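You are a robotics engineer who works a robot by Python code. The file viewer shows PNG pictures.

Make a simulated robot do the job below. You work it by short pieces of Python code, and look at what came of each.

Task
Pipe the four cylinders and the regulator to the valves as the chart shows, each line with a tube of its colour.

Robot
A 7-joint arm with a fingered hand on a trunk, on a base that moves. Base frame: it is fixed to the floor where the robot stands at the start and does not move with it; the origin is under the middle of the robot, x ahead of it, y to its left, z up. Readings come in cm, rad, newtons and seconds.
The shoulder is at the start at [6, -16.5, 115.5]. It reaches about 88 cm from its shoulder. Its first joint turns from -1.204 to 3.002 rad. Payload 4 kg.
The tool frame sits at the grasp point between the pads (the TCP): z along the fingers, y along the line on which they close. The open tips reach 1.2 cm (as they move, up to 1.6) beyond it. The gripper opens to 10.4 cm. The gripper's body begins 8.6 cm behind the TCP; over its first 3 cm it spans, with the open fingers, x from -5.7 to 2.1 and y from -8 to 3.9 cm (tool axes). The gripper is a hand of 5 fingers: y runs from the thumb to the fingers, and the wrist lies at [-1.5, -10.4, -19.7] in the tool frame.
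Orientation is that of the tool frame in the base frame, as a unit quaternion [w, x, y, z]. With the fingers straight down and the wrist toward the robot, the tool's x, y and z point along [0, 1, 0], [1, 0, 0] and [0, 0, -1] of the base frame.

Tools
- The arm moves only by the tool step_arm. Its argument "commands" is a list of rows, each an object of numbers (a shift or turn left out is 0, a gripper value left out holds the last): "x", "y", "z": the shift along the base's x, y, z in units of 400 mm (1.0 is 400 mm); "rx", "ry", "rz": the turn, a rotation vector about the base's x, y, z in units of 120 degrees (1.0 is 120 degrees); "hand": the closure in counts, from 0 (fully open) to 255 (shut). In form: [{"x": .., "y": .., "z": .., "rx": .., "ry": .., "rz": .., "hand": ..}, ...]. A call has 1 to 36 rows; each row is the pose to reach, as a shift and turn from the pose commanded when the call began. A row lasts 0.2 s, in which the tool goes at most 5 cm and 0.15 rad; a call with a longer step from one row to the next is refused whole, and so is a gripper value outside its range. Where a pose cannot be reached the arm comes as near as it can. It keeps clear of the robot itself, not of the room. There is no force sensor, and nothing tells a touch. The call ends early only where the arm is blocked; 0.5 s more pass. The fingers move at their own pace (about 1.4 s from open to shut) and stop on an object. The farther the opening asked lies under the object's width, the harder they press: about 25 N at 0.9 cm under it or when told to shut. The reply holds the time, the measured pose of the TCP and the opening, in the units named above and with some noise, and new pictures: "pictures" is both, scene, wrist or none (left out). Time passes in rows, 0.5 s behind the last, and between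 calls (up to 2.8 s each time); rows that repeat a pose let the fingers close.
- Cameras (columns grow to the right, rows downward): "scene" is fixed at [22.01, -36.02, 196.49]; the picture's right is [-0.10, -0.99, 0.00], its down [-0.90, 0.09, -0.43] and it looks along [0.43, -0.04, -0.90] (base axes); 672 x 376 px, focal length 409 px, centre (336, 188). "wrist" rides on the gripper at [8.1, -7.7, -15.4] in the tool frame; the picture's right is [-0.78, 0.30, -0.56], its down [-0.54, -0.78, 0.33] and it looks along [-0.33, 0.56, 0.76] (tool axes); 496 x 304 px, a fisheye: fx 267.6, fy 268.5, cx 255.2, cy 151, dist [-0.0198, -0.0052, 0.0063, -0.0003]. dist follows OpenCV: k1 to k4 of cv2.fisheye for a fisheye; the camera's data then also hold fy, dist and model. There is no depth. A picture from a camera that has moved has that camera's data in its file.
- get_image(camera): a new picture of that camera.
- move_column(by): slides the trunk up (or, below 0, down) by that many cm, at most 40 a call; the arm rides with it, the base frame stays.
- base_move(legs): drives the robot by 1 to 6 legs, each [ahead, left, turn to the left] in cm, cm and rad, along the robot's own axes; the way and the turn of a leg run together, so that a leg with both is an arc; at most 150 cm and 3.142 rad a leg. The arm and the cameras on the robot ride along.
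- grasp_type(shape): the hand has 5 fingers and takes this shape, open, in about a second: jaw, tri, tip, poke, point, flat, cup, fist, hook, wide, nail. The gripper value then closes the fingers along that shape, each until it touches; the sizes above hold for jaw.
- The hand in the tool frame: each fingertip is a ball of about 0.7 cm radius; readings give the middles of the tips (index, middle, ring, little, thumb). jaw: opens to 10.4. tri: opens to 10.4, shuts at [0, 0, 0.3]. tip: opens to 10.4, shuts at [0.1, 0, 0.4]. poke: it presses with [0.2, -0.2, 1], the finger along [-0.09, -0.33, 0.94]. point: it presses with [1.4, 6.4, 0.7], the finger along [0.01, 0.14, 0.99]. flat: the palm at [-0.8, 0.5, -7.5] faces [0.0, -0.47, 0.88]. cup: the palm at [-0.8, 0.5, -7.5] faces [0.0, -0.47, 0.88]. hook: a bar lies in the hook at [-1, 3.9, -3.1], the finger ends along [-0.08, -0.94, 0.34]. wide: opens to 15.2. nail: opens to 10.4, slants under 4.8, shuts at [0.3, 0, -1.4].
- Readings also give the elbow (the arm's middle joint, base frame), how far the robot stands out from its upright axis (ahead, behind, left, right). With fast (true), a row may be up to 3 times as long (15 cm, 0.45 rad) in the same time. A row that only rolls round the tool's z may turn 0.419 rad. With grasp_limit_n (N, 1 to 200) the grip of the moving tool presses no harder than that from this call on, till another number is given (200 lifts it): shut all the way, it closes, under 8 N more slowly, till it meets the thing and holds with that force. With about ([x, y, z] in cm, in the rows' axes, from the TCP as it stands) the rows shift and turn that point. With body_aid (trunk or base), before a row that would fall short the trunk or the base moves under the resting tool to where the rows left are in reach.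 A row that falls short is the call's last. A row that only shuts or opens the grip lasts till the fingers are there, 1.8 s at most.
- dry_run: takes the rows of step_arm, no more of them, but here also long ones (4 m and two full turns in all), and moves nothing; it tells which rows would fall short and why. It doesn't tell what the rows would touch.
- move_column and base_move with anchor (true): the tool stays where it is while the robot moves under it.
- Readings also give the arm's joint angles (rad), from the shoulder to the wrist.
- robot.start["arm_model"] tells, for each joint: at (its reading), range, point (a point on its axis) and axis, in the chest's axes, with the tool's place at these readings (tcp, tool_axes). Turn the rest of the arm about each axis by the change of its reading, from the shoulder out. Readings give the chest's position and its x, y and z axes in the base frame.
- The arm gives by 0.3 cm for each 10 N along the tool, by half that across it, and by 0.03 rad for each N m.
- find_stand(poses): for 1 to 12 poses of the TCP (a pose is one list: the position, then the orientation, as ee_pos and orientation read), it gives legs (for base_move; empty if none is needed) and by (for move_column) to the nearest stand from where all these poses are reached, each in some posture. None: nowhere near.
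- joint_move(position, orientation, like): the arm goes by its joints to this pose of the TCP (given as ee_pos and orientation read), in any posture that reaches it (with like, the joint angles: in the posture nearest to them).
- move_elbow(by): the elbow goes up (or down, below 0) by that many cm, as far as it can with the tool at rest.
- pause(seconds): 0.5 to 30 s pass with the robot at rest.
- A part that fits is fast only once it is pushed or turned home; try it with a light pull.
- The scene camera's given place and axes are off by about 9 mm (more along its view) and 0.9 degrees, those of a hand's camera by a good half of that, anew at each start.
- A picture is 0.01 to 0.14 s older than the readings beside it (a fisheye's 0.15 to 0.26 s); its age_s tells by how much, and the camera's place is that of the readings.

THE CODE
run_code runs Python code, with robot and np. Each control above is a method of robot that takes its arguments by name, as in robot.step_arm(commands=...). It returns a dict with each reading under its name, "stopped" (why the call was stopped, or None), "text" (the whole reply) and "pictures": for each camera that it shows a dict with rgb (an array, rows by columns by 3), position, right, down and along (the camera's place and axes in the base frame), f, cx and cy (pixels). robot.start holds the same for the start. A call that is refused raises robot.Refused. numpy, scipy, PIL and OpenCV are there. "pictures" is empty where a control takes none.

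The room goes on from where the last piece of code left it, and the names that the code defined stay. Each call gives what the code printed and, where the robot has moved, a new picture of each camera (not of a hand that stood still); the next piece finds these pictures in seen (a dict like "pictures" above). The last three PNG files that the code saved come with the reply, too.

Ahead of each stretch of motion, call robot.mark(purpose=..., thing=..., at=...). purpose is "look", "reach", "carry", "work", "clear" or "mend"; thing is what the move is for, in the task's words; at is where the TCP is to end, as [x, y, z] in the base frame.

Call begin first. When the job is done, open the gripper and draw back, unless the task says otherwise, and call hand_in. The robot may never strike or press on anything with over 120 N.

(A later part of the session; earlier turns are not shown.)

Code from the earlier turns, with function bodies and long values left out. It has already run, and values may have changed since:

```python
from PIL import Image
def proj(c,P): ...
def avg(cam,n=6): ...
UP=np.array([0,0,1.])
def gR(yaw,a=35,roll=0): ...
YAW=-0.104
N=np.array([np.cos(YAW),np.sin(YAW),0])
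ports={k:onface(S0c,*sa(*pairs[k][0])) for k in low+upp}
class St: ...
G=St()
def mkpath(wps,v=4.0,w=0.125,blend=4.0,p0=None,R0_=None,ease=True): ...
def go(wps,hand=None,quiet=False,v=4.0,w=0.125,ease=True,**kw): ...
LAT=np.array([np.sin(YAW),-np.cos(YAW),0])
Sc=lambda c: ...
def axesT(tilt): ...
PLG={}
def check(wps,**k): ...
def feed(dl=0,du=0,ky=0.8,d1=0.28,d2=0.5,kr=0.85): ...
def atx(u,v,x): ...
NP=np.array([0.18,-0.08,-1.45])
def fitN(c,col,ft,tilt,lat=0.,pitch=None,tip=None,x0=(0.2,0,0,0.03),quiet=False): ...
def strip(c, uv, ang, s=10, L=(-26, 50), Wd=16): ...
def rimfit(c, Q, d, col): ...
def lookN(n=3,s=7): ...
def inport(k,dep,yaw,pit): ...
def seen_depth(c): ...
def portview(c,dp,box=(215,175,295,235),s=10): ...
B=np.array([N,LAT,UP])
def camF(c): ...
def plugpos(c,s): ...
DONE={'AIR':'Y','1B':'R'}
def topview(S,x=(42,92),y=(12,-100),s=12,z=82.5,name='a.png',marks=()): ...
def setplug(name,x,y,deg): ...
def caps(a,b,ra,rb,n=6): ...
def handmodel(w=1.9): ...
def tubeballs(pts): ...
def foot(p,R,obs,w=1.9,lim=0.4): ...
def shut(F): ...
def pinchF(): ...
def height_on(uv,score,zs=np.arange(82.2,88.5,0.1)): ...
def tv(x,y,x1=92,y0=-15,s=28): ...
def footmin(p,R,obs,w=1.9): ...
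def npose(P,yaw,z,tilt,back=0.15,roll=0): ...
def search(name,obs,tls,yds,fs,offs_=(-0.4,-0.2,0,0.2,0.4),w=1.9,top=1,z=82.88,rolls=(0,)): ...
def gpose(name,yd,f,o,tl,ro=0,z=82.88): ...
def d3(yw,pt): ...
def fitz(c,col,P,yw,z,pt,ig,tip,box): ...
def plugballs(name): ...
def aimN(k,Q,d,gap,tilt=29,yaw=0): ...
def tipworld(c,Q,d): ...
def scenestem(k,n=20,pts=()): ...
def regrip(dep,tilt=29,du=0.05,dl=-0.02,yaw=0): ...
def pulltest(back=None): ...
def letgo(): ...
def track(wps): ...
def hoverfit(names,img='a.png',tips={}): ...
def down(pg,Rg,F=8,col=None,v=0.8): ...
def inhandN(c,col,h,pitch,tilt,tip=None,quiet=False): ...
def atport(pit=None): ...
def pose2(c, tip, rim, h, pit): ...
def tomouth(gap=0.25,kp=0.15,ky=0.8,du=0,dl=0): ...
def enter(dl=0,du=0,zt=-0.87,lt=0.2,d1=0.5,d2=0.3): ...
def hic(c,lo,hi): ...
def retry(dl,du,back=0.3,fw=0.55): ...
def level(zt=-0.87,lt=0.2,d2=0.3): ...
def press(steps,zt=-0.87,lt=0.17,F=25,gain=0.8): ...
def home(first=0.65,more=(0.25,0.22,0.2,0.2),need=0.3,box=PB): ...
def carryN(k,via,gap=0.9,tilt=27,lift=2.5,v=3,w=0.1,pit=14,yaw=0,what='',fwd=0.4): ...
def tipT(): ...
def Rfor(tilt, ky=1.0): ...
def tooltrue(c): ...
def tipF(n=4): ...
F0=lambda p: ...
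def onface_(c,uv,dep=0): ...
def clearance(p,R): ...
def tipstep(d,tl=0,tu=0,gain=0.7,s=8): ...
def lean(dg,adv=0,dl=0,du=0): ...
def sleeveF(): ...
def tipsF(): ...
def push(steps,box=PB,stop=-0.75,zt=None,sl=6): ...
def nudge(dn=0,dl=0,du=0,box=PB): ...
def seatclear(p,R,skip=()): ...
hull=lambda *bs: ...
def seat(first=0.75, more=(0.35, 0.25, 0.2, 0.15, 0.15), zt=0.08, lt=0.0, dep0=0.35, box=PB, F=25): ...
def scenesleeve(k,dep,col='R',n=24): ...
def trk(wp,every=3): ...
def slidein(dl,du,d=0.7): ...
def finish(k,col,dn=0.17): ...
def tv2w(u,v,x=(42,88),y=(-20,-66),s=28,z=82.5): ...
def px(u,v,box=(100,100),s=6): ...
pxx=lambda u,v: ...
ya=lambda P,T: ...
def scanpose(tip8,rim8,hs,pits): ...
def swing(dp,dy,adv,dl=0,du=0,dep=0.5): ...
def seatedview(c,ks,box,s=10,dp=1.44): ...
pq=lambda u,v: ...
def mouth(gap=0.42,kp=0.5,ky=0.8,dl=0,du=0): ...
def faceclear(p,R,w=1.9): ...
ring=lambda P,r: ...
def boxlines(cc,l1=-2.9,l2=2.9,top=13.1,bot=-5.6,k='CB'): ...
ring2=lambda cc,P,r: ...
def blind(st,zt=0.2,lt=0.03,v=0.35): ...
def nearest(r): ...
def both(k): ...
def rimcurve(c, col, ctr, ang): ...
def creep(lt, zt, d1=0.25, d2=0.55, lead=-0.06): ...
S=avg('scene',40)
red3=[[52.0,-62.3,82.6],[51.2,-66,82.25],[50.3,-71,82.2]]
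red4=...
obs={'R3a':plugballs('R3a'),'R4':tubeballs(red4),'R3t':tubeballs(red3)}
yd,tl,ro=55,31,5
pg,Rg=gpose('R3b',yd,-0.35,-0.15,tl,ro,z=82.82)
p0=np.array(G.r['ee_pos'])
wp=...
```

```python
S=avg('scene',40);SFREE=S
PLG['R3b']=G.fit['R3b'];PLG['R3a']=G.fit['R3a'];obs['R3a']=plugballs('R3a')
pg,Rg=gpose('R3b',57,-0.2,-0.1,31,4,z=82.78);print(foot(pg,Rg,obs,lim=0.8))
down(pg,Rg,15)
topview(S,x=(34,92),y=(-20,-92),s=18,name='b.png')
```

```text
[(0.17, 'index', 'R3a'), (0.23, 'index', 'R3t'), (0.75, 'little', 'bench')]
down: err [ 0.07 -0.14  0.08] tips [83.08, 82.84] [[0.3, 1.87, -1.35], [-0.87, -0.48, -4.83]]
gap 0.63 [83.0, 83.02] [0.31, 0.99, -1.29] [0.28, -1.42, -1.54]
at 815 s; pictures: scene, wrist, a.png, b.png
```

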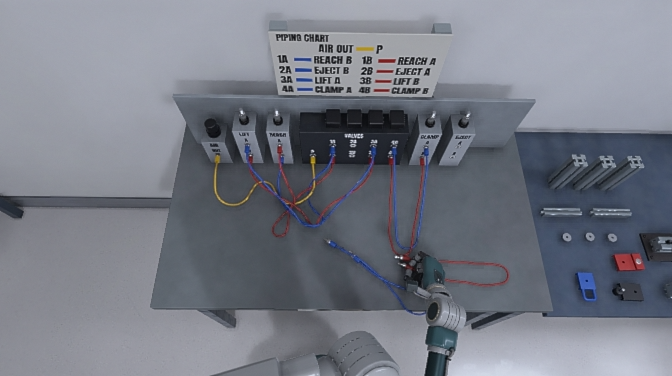

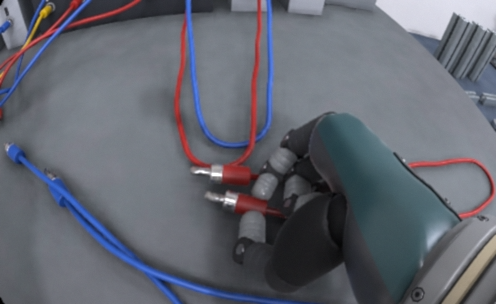

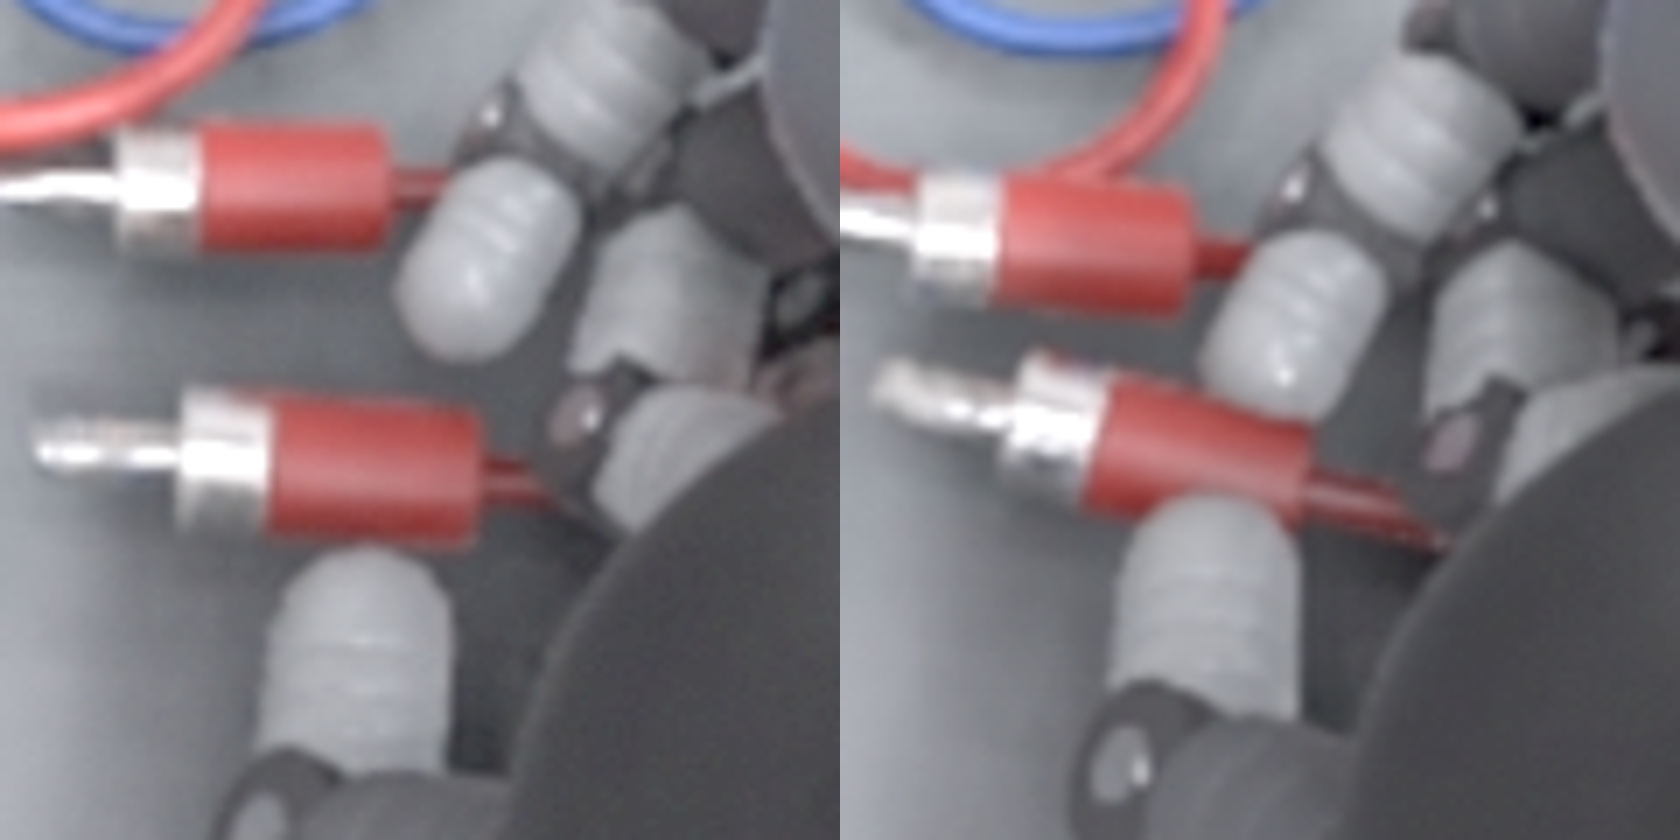

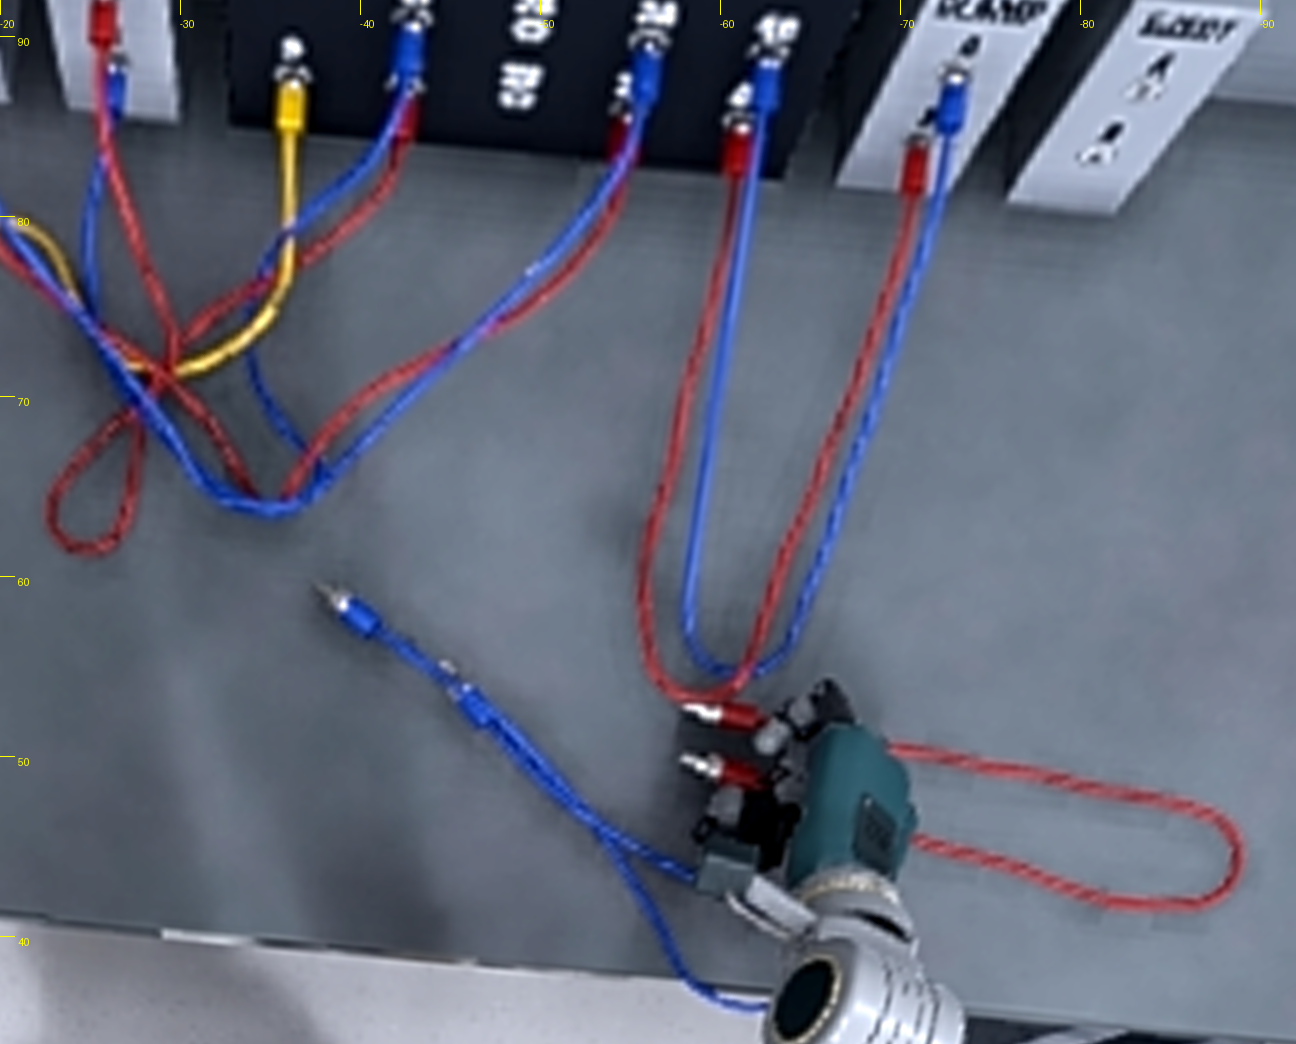

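```python
G.col='R';G.h=1.05
def fromtop(xy,z): return np.array([22+(xy[0]-22)*(196.5-z)/114,-36+(xy[1]+36)*(196.5-z)/114,z])
t3A=[ports['3A']-2.8*N]+[fromtop(a,z) for a,z in (((83.2,-54.7),93.2),((80,-52.5),92),((77,-49.6),90.3),((73,-45.3),87.5),((69,-41.3),85))]
t3B=[ports['3B']-2.8*N]+[fromtop(a,z) for a,z in (((80,-54),87.3),((77,-51.7),86.5),((74,-47.5),85.3),((71.5,-42.5),83.8))]
t1A=[ports['1A']-2.8*N]+[fromtop(a,z) for a,z in (((84,-41),93),((81,-38),91.5),((78,-35.3),89))]
print(np.round([B@(p-ports['2B']) for p in t3A],1));print(np.round([B@(p-ports['2B']) for p in t3B],1));print(np.round([B@(p-ports['2B']) for p in t1A],1))
pb=lambda k:caps(ports[k]-0.6*N,ports[k]-2.1*N,.7,.7,5)
ob2={'3A':pb('3A'),'3B':pb('3B'),'1A':pb('1A'),'1B':pb('1B'),'t3A':tubeballs(t3A),'t3B':tubeballs(t3B),'t1A':tubeballs(t1A)}
dT,yT,uT=axesT(33);Q=(NP@dT+0.55)*dT-0.22*yT+G.h*uT;d=dT
for gap,dl,dz in ((1.2,-1.5,6),(1.2,-1.5,4),(1.2,-1.5,2),(1.2,-1.5,0),(1.2,0,0),(0,0,0),(-1.7,0,0)):
    pp,Rp=aimN('2B',Q,d,gap,31,0);pp=pp+dl*LAT+dz*UP
    print(gap,dl,dz,foot(pp,Rp,ob2,w=1.1,lim=0.6),seatclear(pp,Rp),round(clearance(pp,Rp),1))
```

```text
[[ -2.8   6.    6. ]
 [ -5.7   5.4   5.6]
 [ -8.1   3.8   4.4]
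 [-10.3   1.6   2.7]
 [-13.1  -2.   -0.1]
 [-16.3  -5.4  -2.6]]
[[ -2.8   6.   -0. ]
 [ -5.5   5.7  -0.3]
 [ -8.2   3.8  -1.1]
 [-11.    0.2  -2.3]
 [-13.2  -4.4  -3.8]]
[[ -2.8  -6.    6. ]
 [ -6.1  -7.    5.4]
 [ -8.3  -9.5   3.9]
 [-10.  -11.9   1.4]]
1.2 -1.5 6 [] (3.43, '1A') 3.7
1.2 -1.5 4 [] (2.27, '1A') 3.7
1.2 -1.5 2 [(-0.03, 'little', 't3A'), (0.17, 'thumb', 't1A'), (0.31, 'ring', 't3A')] (1.14, '1A') 3.7
1.2 -1.5 0 [(-0.07, 'little', 't3A'), (0.46, 'thumb', 't1A')] (0.95, '1A') 3.7
1.2 0 0 [(-0.07, 'little', 't3A')] (1.89, '1A') 3.7
0 0 0 [] (1.2, '1A') 2.5
-1.7 0 0 [] (0.62, '3A') 0.8
at 815 s; pictures: none, as the robot has not moved
```

```python
G.k='2B';G.pit=4
G.Q=Q;d=np.cos(np.radians(4))*dT+np.sin(np.radians(4))*uT
pp,Rp=aimN('2B',Q,d,1.15,30,-4)
wp=[(G.p+[0.0,0.3,2.0],G.R,1.4),(np.array([51.5,-54,87]),gR(np.radians(45),31),3),(np.array([61,-47.5,91]),gR(np.radians(12),30),3),(pp+5.8*UP-0.8*LAT-2.0*N,Rp,3),(pp+3.0*UP-0.9*LAT-0.3*N,Rp,1.6),(pp+0.6*UP-0.5*LAT-0.2*N,Rp,1.2),(pp,Rp,0.8)]
ok=check(wp+[(pp+2.5*N+0.3*UP,Rp)],v=3,w=0.11);trk(wp,3)
print(min(seatclear(*a) for a in mkpath(wp,v=3,w=0.11)))
if ok:
    robot.mark(purpose='carry',thing='red tube plug to valve port 2B',at=pp.tolist())
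    if go(wp,v=3,w=0.11):atport()
```

```text
23 rows, clearance 1.0 every row is in reach
0 [-0.72 -0.03  1.01  2.09  0.95 -0.82  0.24] [  3.6 -51.2  97.3] 0.0
3 [-0.59 -0.12  0.98  2.32  0.6  -1.03  0.56] [  5.4 -46.7  94.7] 0.0
6 [-0.22 -0.26  0.81  2.43 -0.09 -1.29  0.86] [ 14.  -36.9  90.8] 0.0
9 [ 0.15 -0.34  0.65  2.27 -0.73 -1.38  1.11] [ 23.5 -28.5  91.8] 0.0
12 [ 0.44 -0.25  0.65  1.92 -0.99 -1.41  1.35] [ 32.9 -27.2  94.1] 0.0
15 [ 0.62 -0.14  0.67  1.57 -1.12 -1.42  1.59] [ 39.3 -27.8  96.9] 0.0
18 [ 0.6  -0.12  0.69  1.46 -1.11 -1.35  1.68] [ 39.2 -28.8  96.4] 0.0
20 [ 0.59 -0.11  0.7   1.44 -1.1  -1.34  1.69] [ 39.2 -29.2  96.3] 0.0
(1.09, '1A')
t 820.9 pos [79.56, -47.75, 86.52] gap 0.55 stopped None q [0.422, 0.215, 0.262, 1.452, -0.695, -1.648, 1.923] elbow [39.78, -40.52, 94.12] chestz 123.59
  err [ 0.1  -0.02  0.02] 0.006
gap 0.55 [0.4, 0.91, -1.28] [0.35, -1.32, -1.51] elbow [39.4, -40.86, 94.4]
in hand: fwd of pinch 0.53 right -0.19 yaw -0.2 pitch 4 cost 14.6
port 2B score 27 px off [-1.37 -1.64]
tip->port: ahead,right,up [ 1.24  0.06 -0.11]  axis yaw(right),pitch deg [3.9  0.66]
cols from 346 rows from 153 port at [351.44 155.38]
[[ 28  26  42 107 138 125 111 148 127  57  26]
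 [ 26  25  24  50  69  90  98  79  55  24  24]
 [ 25  23  34  87 102  66  68 108  92  37  23]
 [ 24  23  30  76 117  88  84 113  73  28  23]
 [ 23  23  22  29  46  51  36  43  28  21  24]
 [ 24  24  24  20  19  38  21  19  22  24  24]
 [ 24  24  23  22  21  59  29  21  24  24  24]]
at 823 s; pictures: scene, wrist, a.png, b.png
```

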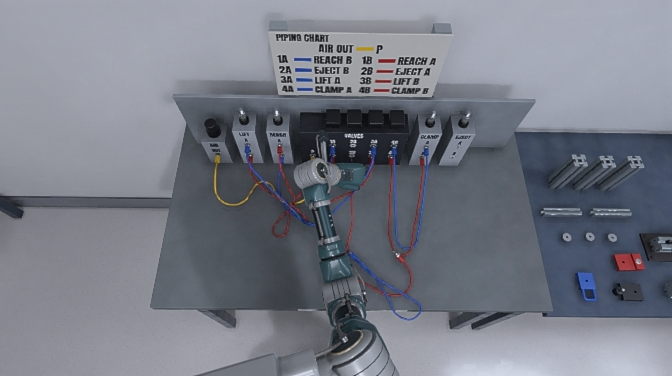

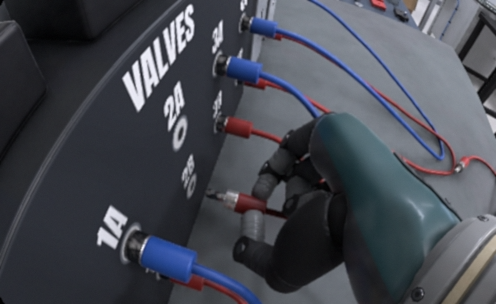

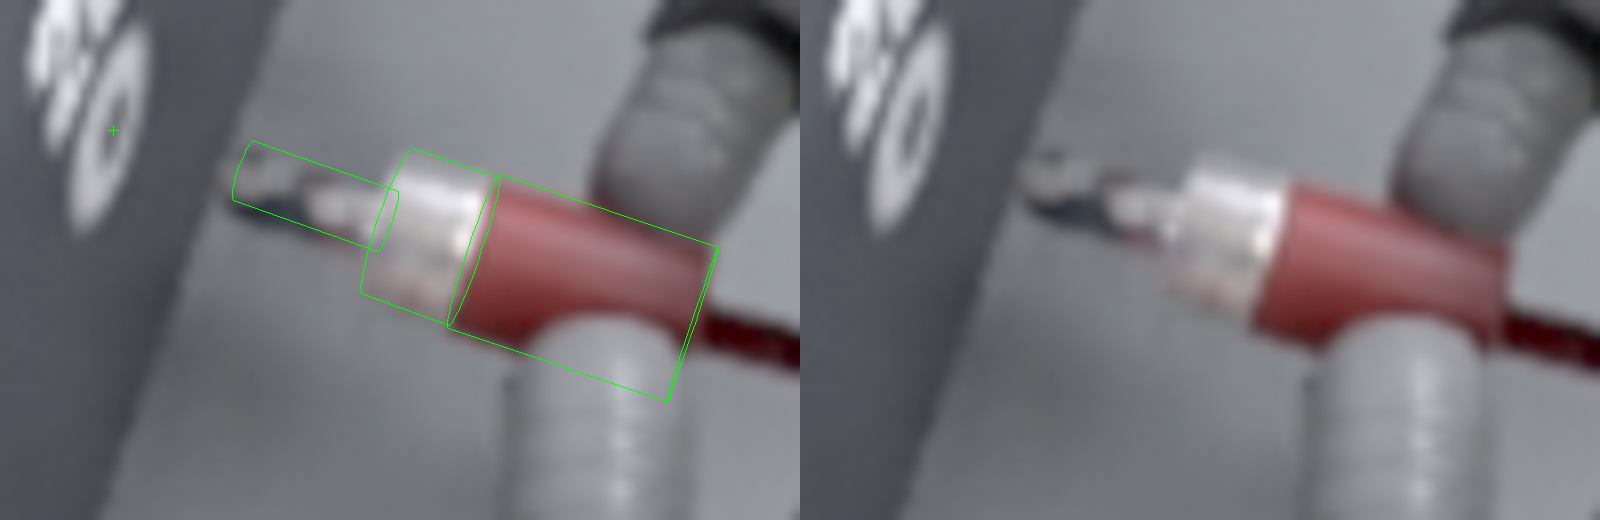

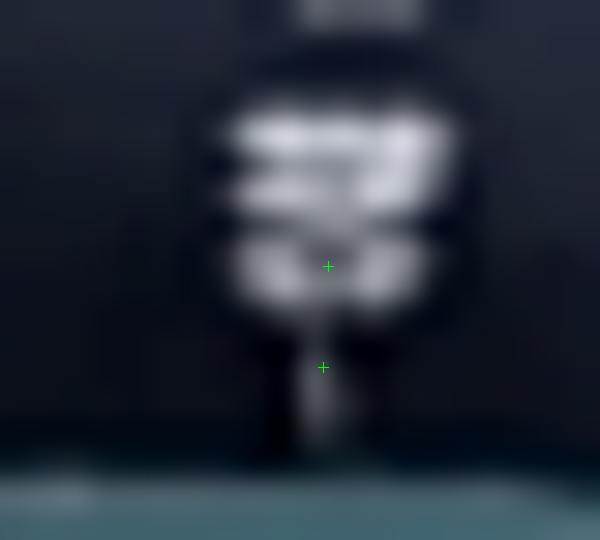

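```python
S=avg('scene',30)
scanpose((219,178),(478,256),[0.95,1.1],[0,4,8,12])
sc_=Sc(S);u=proj(sc_,ports['2B']).round().astype(int);g=S['rgb'].astype(float).mean(2)
print(np.round(g[u[1]-1:u[1]+8,u[0]-5:u[0]+6]).astype(int),u);print(tipsF(),camF(G.c),rimcurve(G.c,'R',(238,201),0.3)[:2])
topview(S,x=(34,92),y=(-20,-92),s=14,name='b.png')
```

```text
0.95 0 fwd of pinch 0.6 right -0.13 yaw -1.8 res [ 1.2  0.5 -1.2 -0.4]
    scene tip px(30x) [321. 377.] rel [-1.18 -0.07 -0.21]
0.95 4 fwd of pinch 0.57 right -0.13 yaw -3.2 res [ 0.9  0.3 -0.9 -0.3]
    scene tip px(30x) [314. 369.] rel [-1.2  -0.16  0.01]
0.95 8 fwd of pinch 0.55 right -0.13 yaw -4.8 res [ 0.7  0.2 -0.7 -0.2]
    scene tip px(30x) [306. 361.] rel [-1.23 -0.25  0.22]
0.95 12 fwd of pinch 0.55 right -0.14 yaw -6.5 res [ 0.5  0.2 -0.5 -0.1]
    scene tip px(30x) [298. 353.] rel [-1.27 -0.34  0.44]
1.1 0 fwd of pinch 0.57 right -0.19 yaw -1.7 res [ 1.1  0.4 -1.1 -0.4]
    scene tip px(30x) [316. 372.] rel [-1.2  -0.14 -0.06]
1.1 4 fwd of pinch 0.54 right -0.19 yaw -3.2 res [ 0.8  0.3 -0.8 -0.2]
    scene tip px(30x) [308. 363.] rel [-1.23 -0.22  0.16]
1.1 8 fwd of pinch 0.52 right -0.2 yaw -4.8 res [ 0.5  0.2 -0.5 -0.2]
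    scene tip px(30x) [300. 355.] rel [-1.25 -0.31  0.37]
1.1 12 fwd of pinch 0.51 right -0.2 yaw -6.5 res [ 0.4  0.1 -0.4 -0.1]
    scene tip px(30x) [293. 347.] rel [-1.29 -0.4   0.59]
[[ 26  25  24  50  70  90  98  80  55  25  24]
 [ 25  23  35  87 102  65  68 108  92  37  23]
 [ 24  23  30  76 117  88  84 113  73  27  23]
 [ 23  23  22  29  46  51  36  43  27  21  24]
 [ 24  24  23  20  19  38  21  19  22  24  25]
 [ 24  24  24  22  21  59  29  21  24  24  24]
 [ 24  24  24  22  20  55  35  23  24  25  24]
 [ 22  22  22  21  17  36  28  21  22  22  22]
 [ 27  26  26  22  22  27  30  30  25  25  26]] [351 155]
[-4.6  -0.15  0.25] [-4.47 -7.19 16.87] (np.float64(0.34), np.float64(-1.4))
at 823 s; pictures: b.png
```

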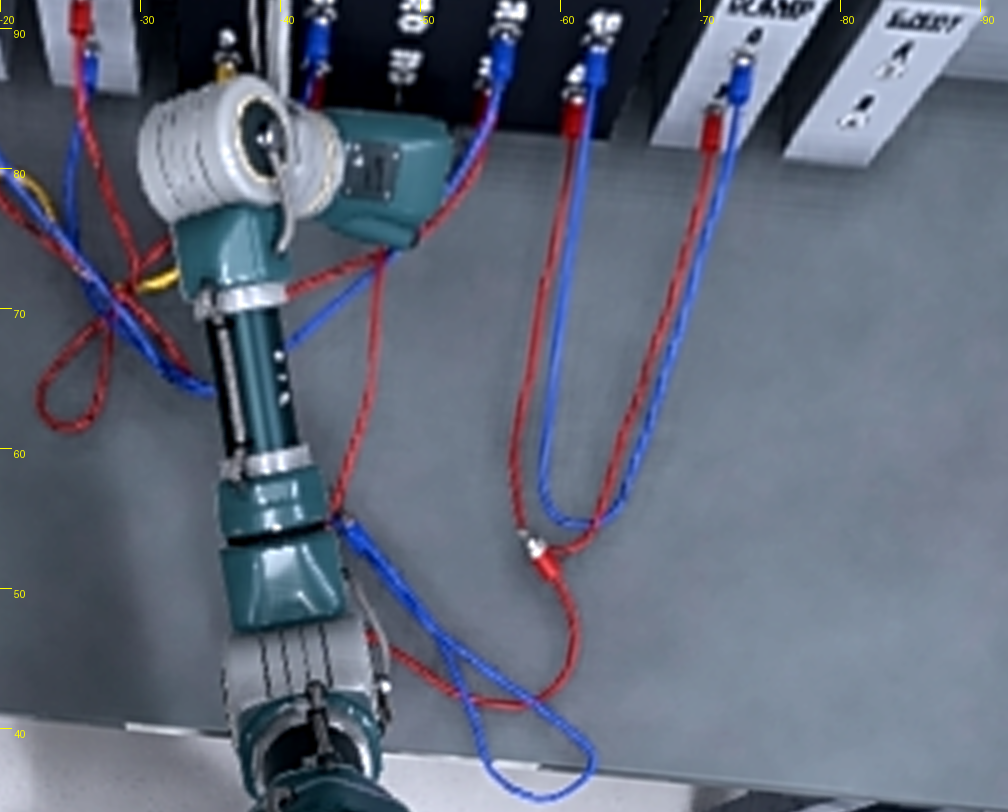

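```python
G.pit=2;G.h=1.05;G.Q,G.d=pose2(G.c,*G.tr,G.h,G.pit)
mouth(gap=0.48,kp=0.5,ky=0.8,dl=0.0,du=0.0);print(camF(G.c))
```

```text
fwd of pinch 0.56 right -0.17 yaw -2.5 res [ 1.   0.4 -0.9 -0.3]
tip->port: ahead,right,up [ 1.21  0.16 -0.  ]  axis yaw(right),pitch deg [ 1.64 -1.34]
gap 0.55 err [-0.1  -0.03  0.01] shift [ 0.    0.03 -0.08] tcpF [-3.55  0.21 -1.13] depth -0.5
cols from 346 rows from 153 port at [351.44 155.38]
[[ 25  23  37  97 123 119 102 130 115  50  23]
 [ 24  22  21  45  63  87  90  70  50  23  22]
 [ 22  20  31  80  95  68  66  98  85  34  22]
 [ 22  21  28  71 105  47  56 105  68  26  23]
 [ 22  22  20  27  44  17  33  43  26  21  24]
 [ 22  23  22  19  18  11  25  19  19  22  23]
 [ 20  20  20  19  22  24  16  20  19  20  20]]
port 2B score 22 px off [-0.13 -0.62]
tip->port: ahead,right,up [ 0.42 -0.11  0.11]  axis yaw(right),pitch deg [ 0.21 -0.71]
[-4.03  0.04  0.21]
[-4.15 -6.84 16.68]
at 826 s; pictures: scene, wrist, a.png, b.png
```

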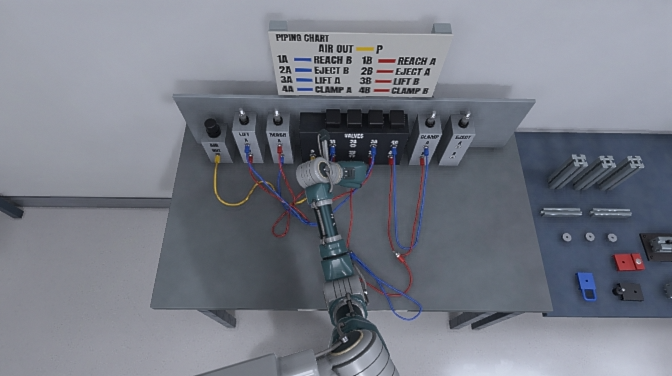

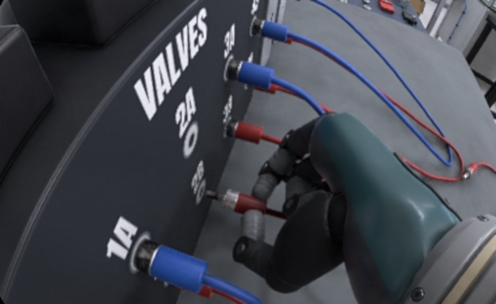

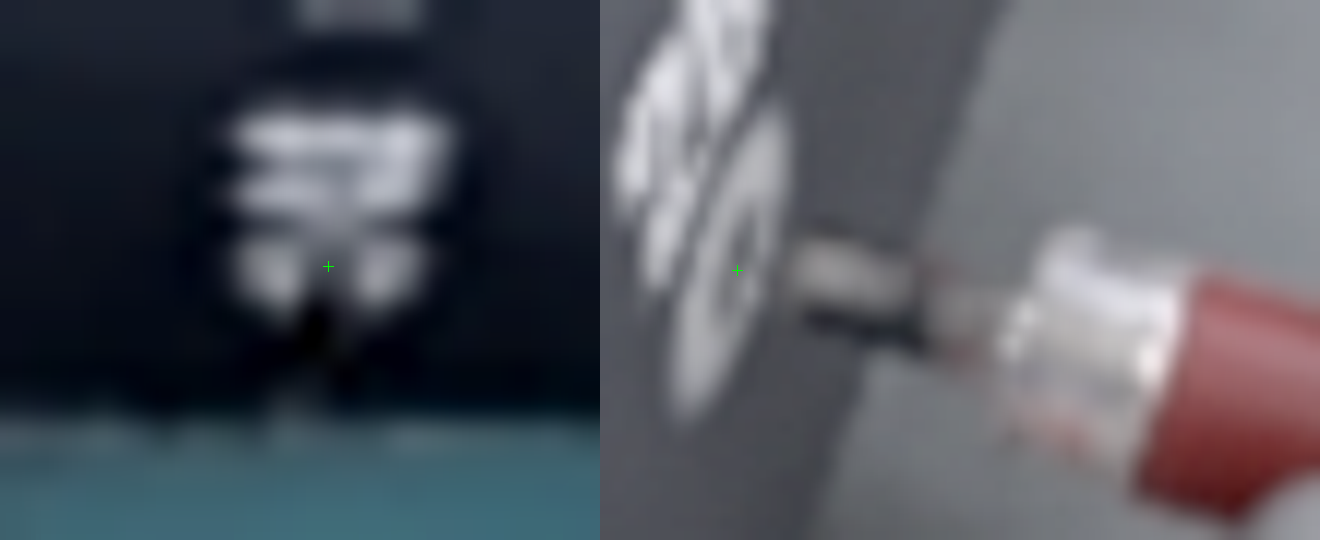

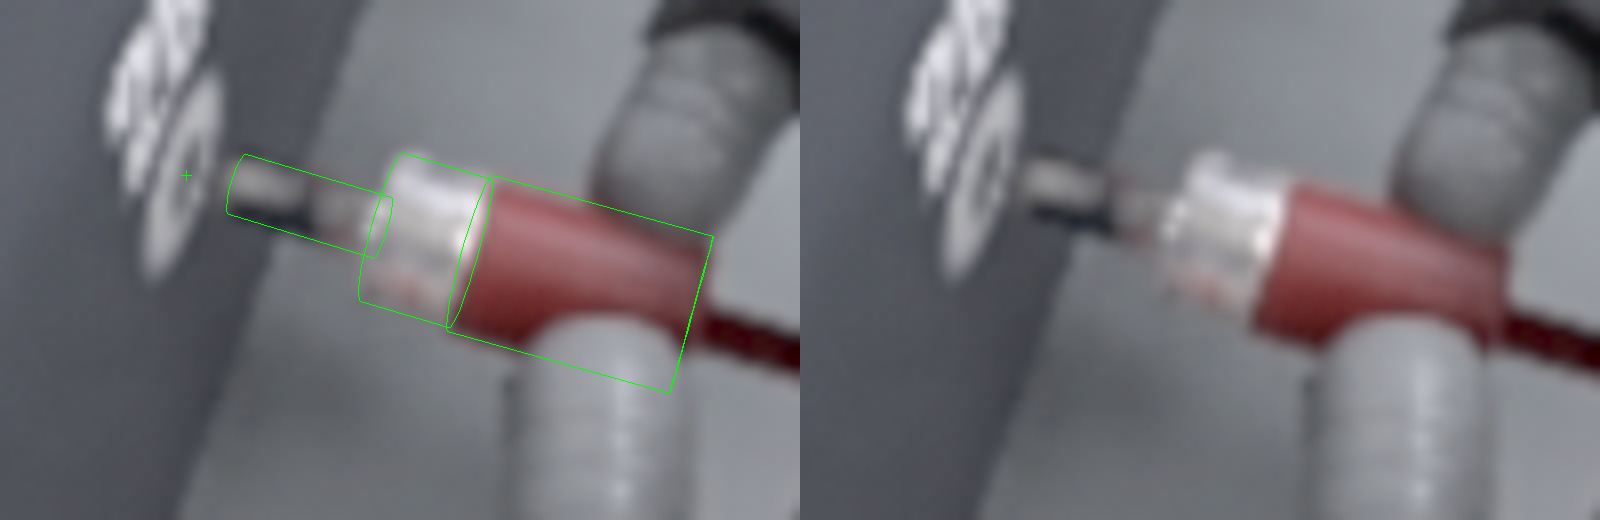

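```python
creep(0.03,0.17,d1=0.3,d2=0.6,lead=-0.03)
```

```text
at the mouth [-3.59 -0.04  0.3 ]
gap 0.55 err [-0.1  -0.02 -0.03] shift [ 0.23 -0.13  0.62] tcpF [-2.66  0.23 -1.3 ] depth 0.38
tips [-3.14  0.06  0.04] advance 0.8 [0.25, 0.85, -1.28] [0.35, -1.32, -1.51]
at 829 s; pictures: scene, wrist, a.png, b.png
```

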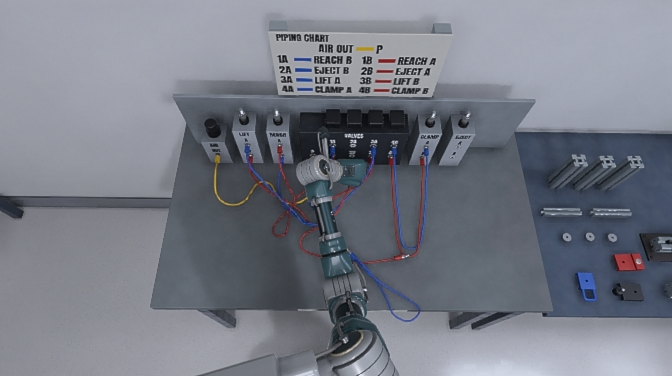

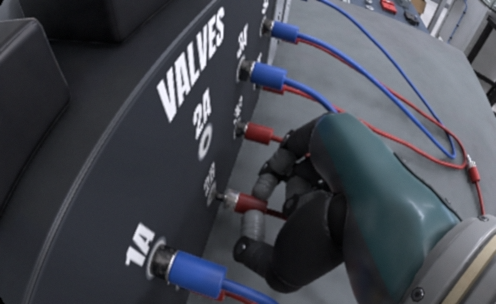

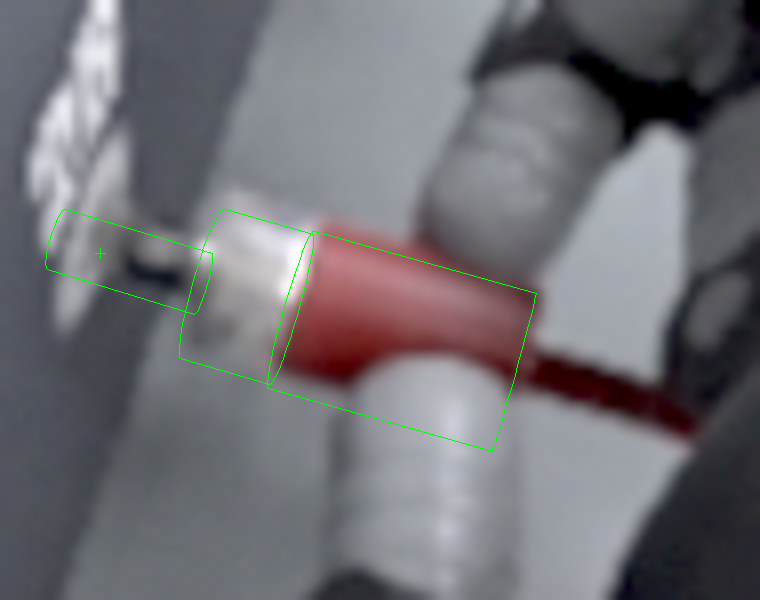

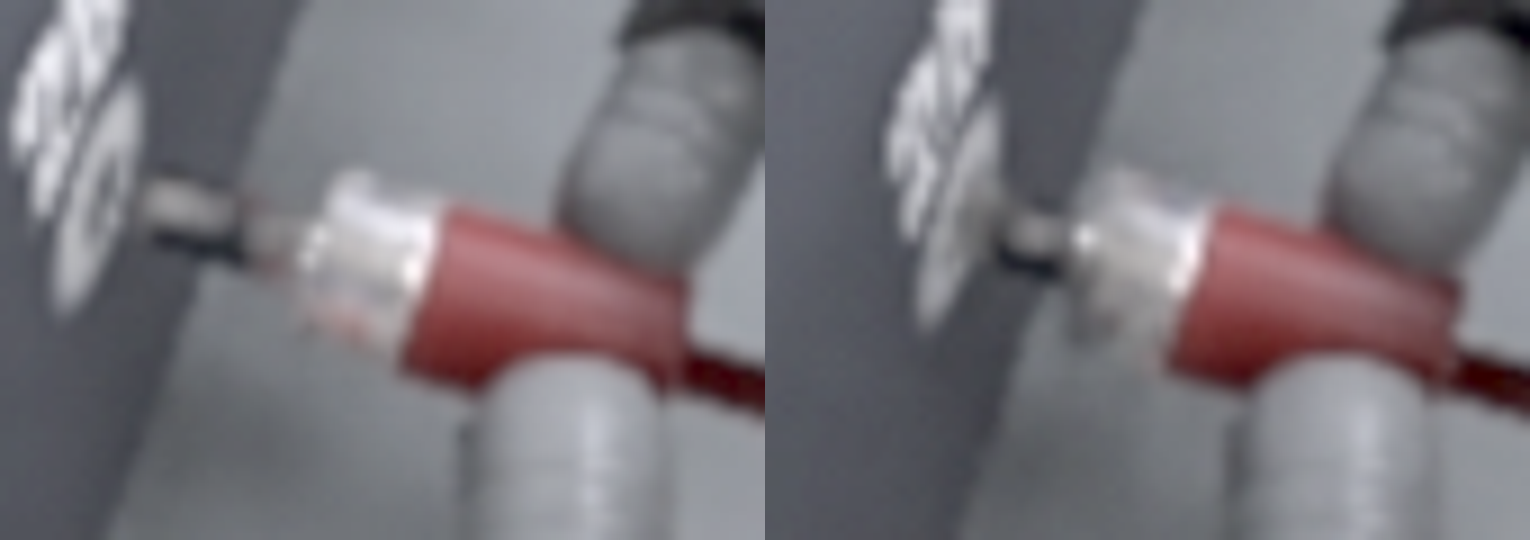

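```python
ims=seat(first=0.9,more=(0.4,0.25,0.15),zt=0.3,lt=0.05,dep0=0.38)
```

```text
gap 0.52 err [-0.2   0.05  0.03] shift [ 2.44  0.5  -0.87] tcpF [-1.86  0.29 -1.07] depth 1.02
   depth 0.81 tips [-2.34  0.12  0.27]
gap 0.52 err [-0.2   0.11  0.05] shift [ 4.13  0.7  -0.25] tcpF [-1.45  0.31 -1.03] depth 1.31
   depth 1.33 tips [-1.93  0.14  0.31]
gap 0.51 err [-0.3  -0.    0.06] shift [ 4.14  0.76 -0.34] tcpF [-1.3   0.15 -1.02] depth 1.46
   depth 1.48 tips [-1.78 -0.03  0.32]
gap 0.51 err [-0.44 -0.05  0.07] shift [ 4.26  0.73 -0.14] tcpF [-1.29  0.15 -1.02] depth 1.46
   depth 1.5 tips [-1.77 -0.03  0.32]
at 835 s; pictures: scene, wrist, a.png
```

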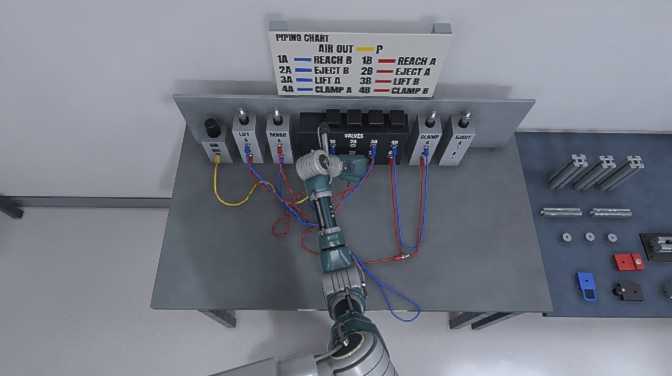

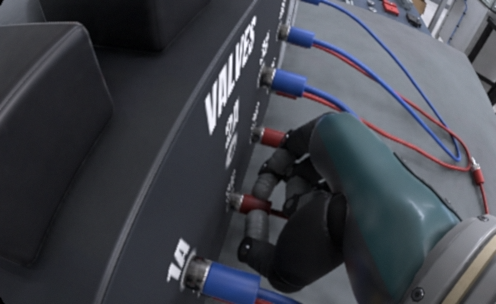

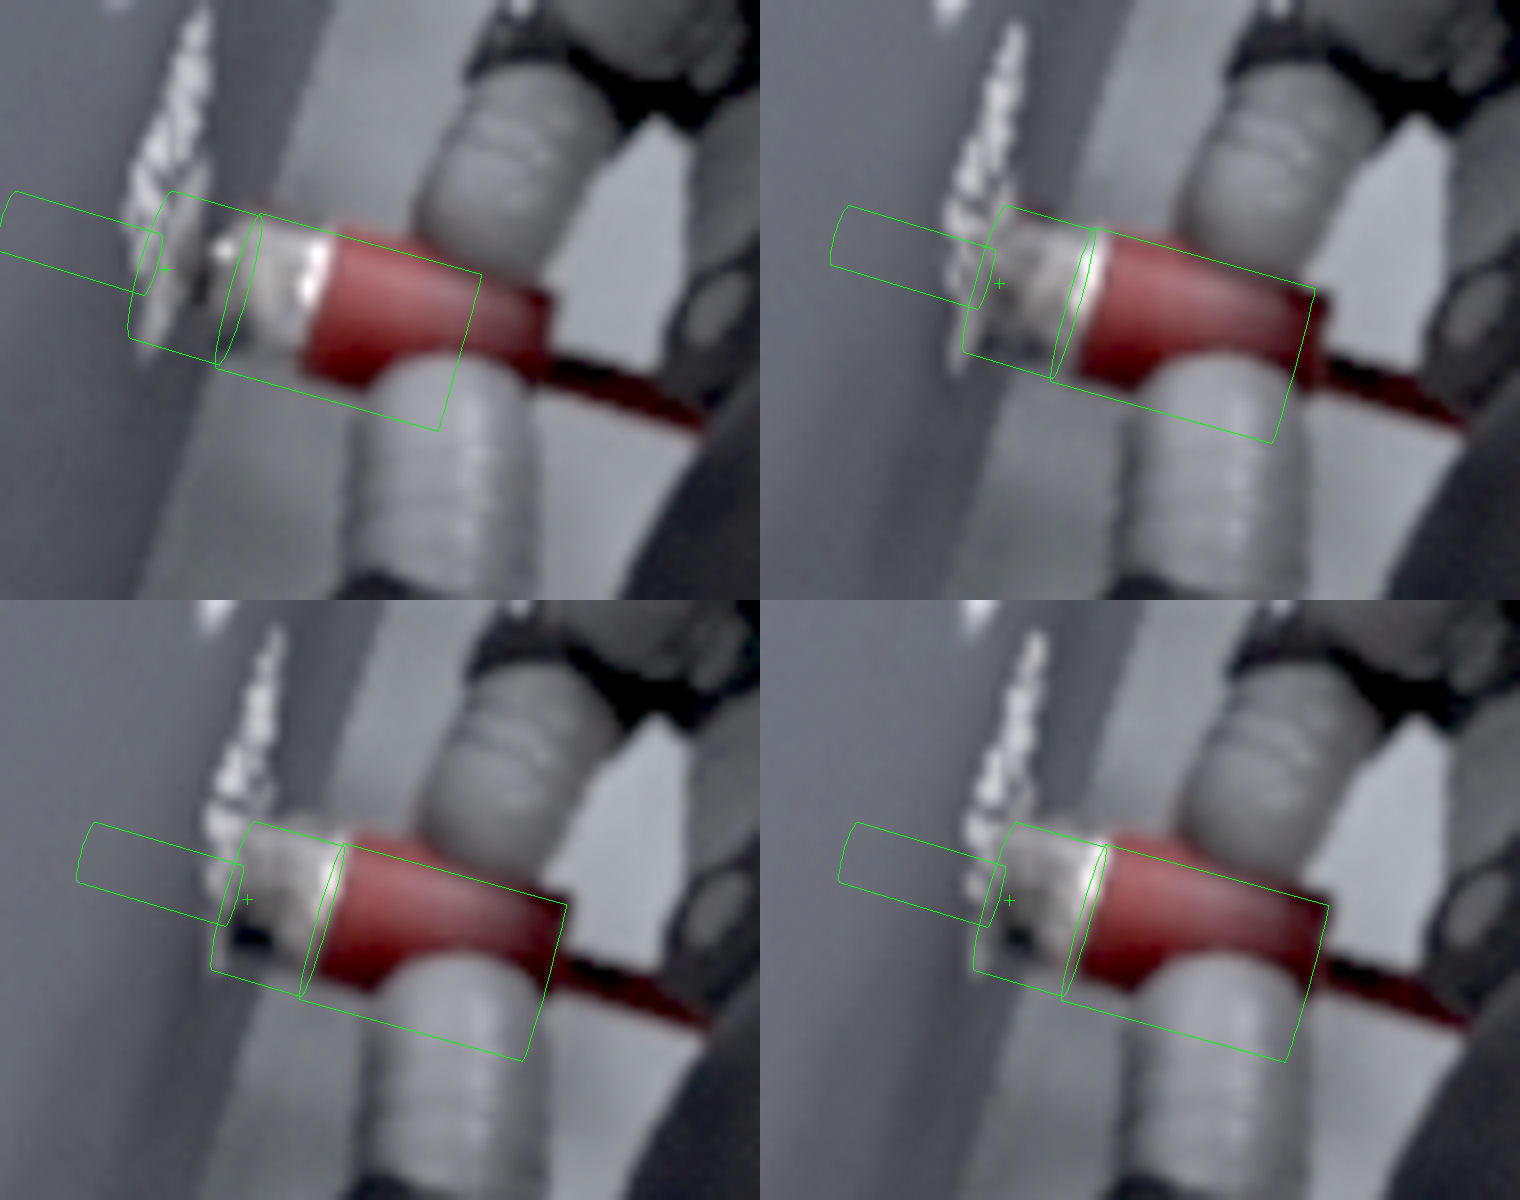

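```python
im,mv=pulltest(1.0);print(tipsF())
if mv>-0.25 and G.e[0]>0.2:DONE['2B']='R'
print(DONE)
Image.fromarray(im).save('a.png')
S=avg('scene',40);topview(S,x=(32,78),y=(-24,-72),s=24,name='b.png')
```

```text
gap 0.42 err [ 0.25  0.07 -0.03] shift [1.35 0.32 0.14] tcpF [-1.6   0.27 -1.12] depth 1.36
plug moved under the pull -0.21
[-2.08  0.1   0.21]
{'AIR': 'Y', '1B': 'R', 'P': 'Y', 'RB': 'B', '1A': 'B', 'RA': 'R', '3B': 'R', 'LB': 'R', 'LA': 'B', '3A': 'B', '4B': 'R', 'CB': 'R', '4A': 'B', 'CA': 'B', '2B': 'R'}
at 836 s; pictures: scene, wrist, a.png, b.png
```

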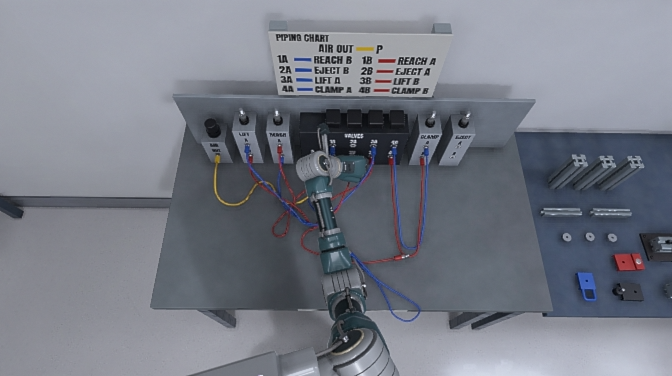

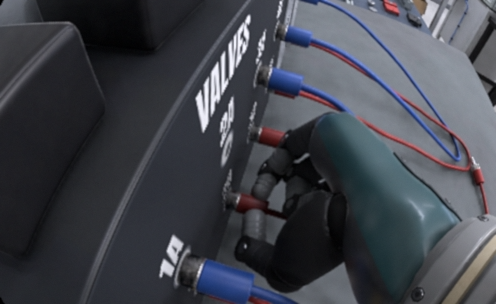

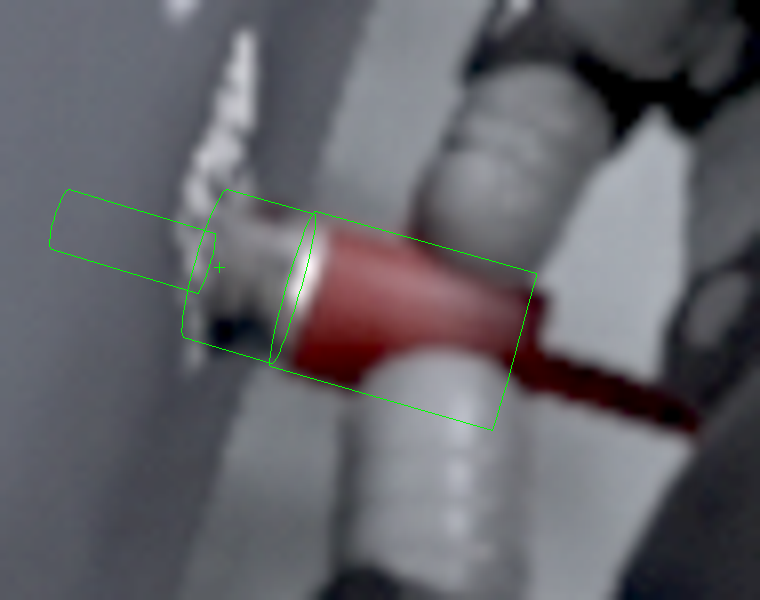

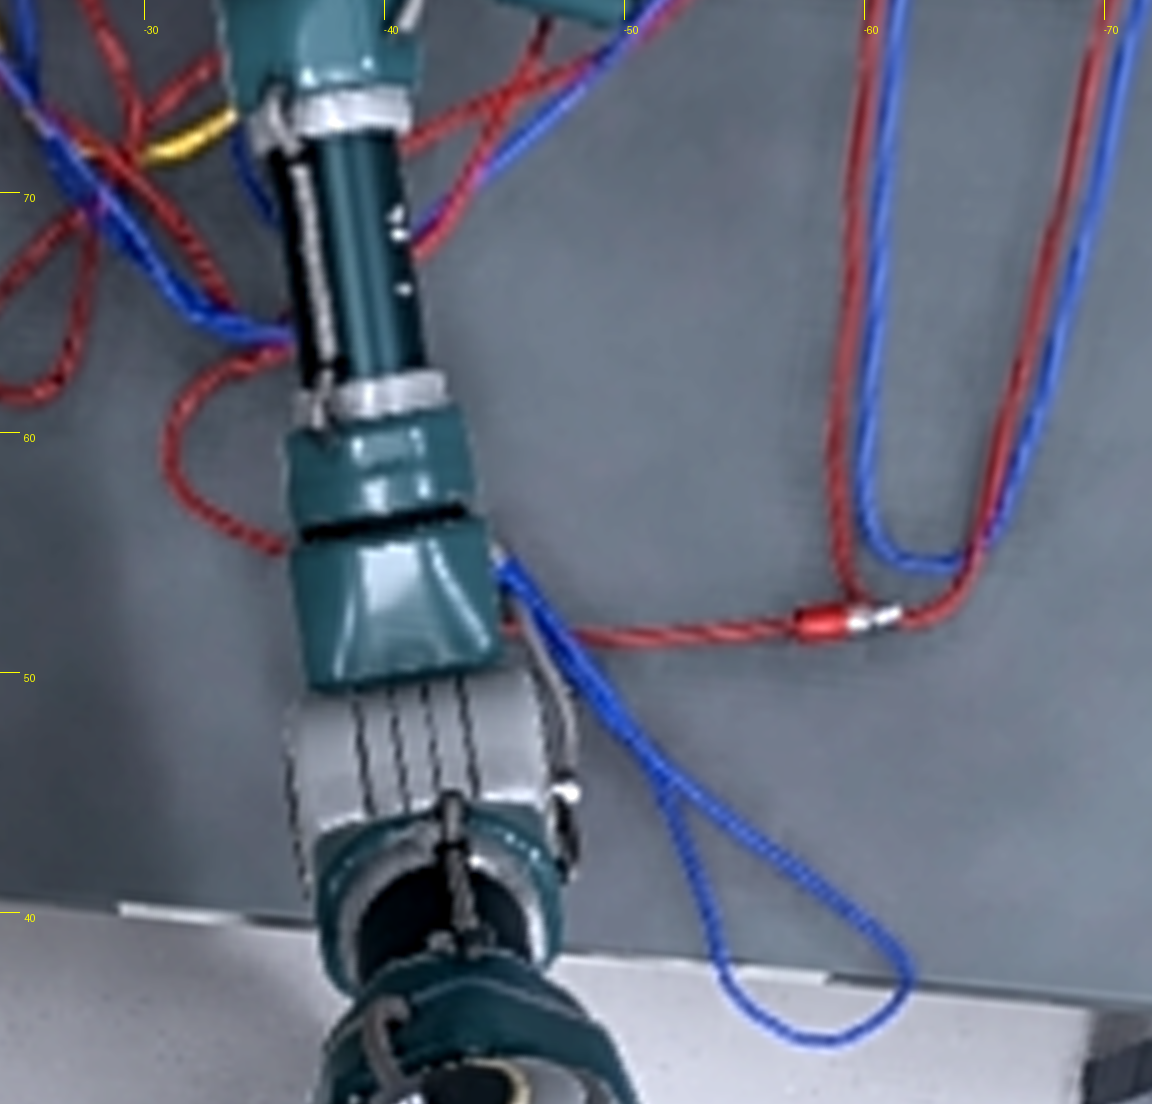

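```python
topview(SFREE,x=(46,64),y=(-34,-54),s=45,name='a.png')
setplug('B3a',57.9,-40.0,48);setplug('B3b',53.6,-45.7,38)
red=[[64,-36,82.3],[62.5,-32.5,82.2],[59,-31,82.2],[56.3,-32.7,82.2],[54.8,-36,82.2],[53,-41,82.2],[52,-45.5,82.2],[51.5,-50,82.2]]
obs={'B3b':plugballs('B3b'),'R3':tubeballs(red)}
p0=np.array(G.r['ee_pos'])
for yd,tl in ((30,31),(38,31),(48,31),(48,26),(58,31),(68,31)):
    pg,Rg=gpose('B3a',yd,-0.3,0,tl,z=82.82);print(yd,tl,foot(pg,Rg,obs))
    wp=[(p0+[0,0,1.9]-2.0*N,G.R,1.3),(p0+[0,0,5.5]-5*N,G.R,2),(p0+[0,0,6]-11*N+[0,2,0],gR(YAW+0.3,28),3),(pg+[1,0,5],gR(np.radians(yd-5),tl),3),(pg+[0,0,1.5],Rg,1.5)]
    check(wp+[(pg,Rg)]);T=track(wp+[(pg,Rg)]);print('   ',np.round(T[-1][0],2),np.round(T[-1][1],1),'max j4',max(t[0][3] for t in T).round(2),'min j2',min(t[0][1] for t in T).round(2))
```

```text
30 31 [(-0.46, 'little', 'B3b'), (-0.15, 'ring', 'B3b')]
17 rows, clearance 1.6 every row is in reach
    [-0.4   0.1   0.14  2.2  -0.47 -1.28  1.67] [ 14.1 -49.   91.8] max j4 2.28 min j2 0.09
38 31 [(-0.81, 'little', 'B3b'), (-0.15, 'ring', 'B3b')]
17 rows, clearance 1.6 every row is in reach
    [-0.44  0.14  0.18  2.22 -0.35 -1.18  1.56] [ 13.5 -50.8  92.5] max j4 2.3 min j2 0.13
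48 31 [(-0.7, 'little', 'B3b'), (-0.15, 'ring', 'B3b')]
17 rows, clearance 1.6 every row is in reach
    [-0.49  0.19  0.23  2.22 -0.17 -1.07  1.4 ] [ 13.2 -53.1  93.4] max j4 2.32 min j2 0.18
48 26 [(-0.22, 'little', 'B3b'), (0.2, 'ring', 'B3b')]
17 rows, clearance 1.6 every row is in reach
    [-0.45  0.2   0.21  2.23 -0.19 -1.19  1.36] [ 14.6 -52.7  92.9] max j4 2.31 min j2 0.19
58 31 [(-0.53, 'little', 'B3b'), (-0.13, 'ring', 'B3b'), (0.39, 'thumb', 'R3')]
18 rows, clearance 1.6 every row is in reach
    [-0.53  0.25  0.29  2.21  0.04 -0.97  1.23] [ 13.4 -55.5  94.5] max j4 2.32 min j2 0.2
68 31 [(-0.21, 'little', 'B3b'), (-0.13, 'ring', 'B3b'), (0.4, 'thumb', 'R3')]
19 rows, clearance 1.6 every row is in reach
    [-0.56  0.33  0.33  2.18  0.27 -0.89  1.04] [ 14.2 -58.1  95.7] max j4 2.3 min j2 0.21
at 836 s; pictures: scene, wrist, a.png
```

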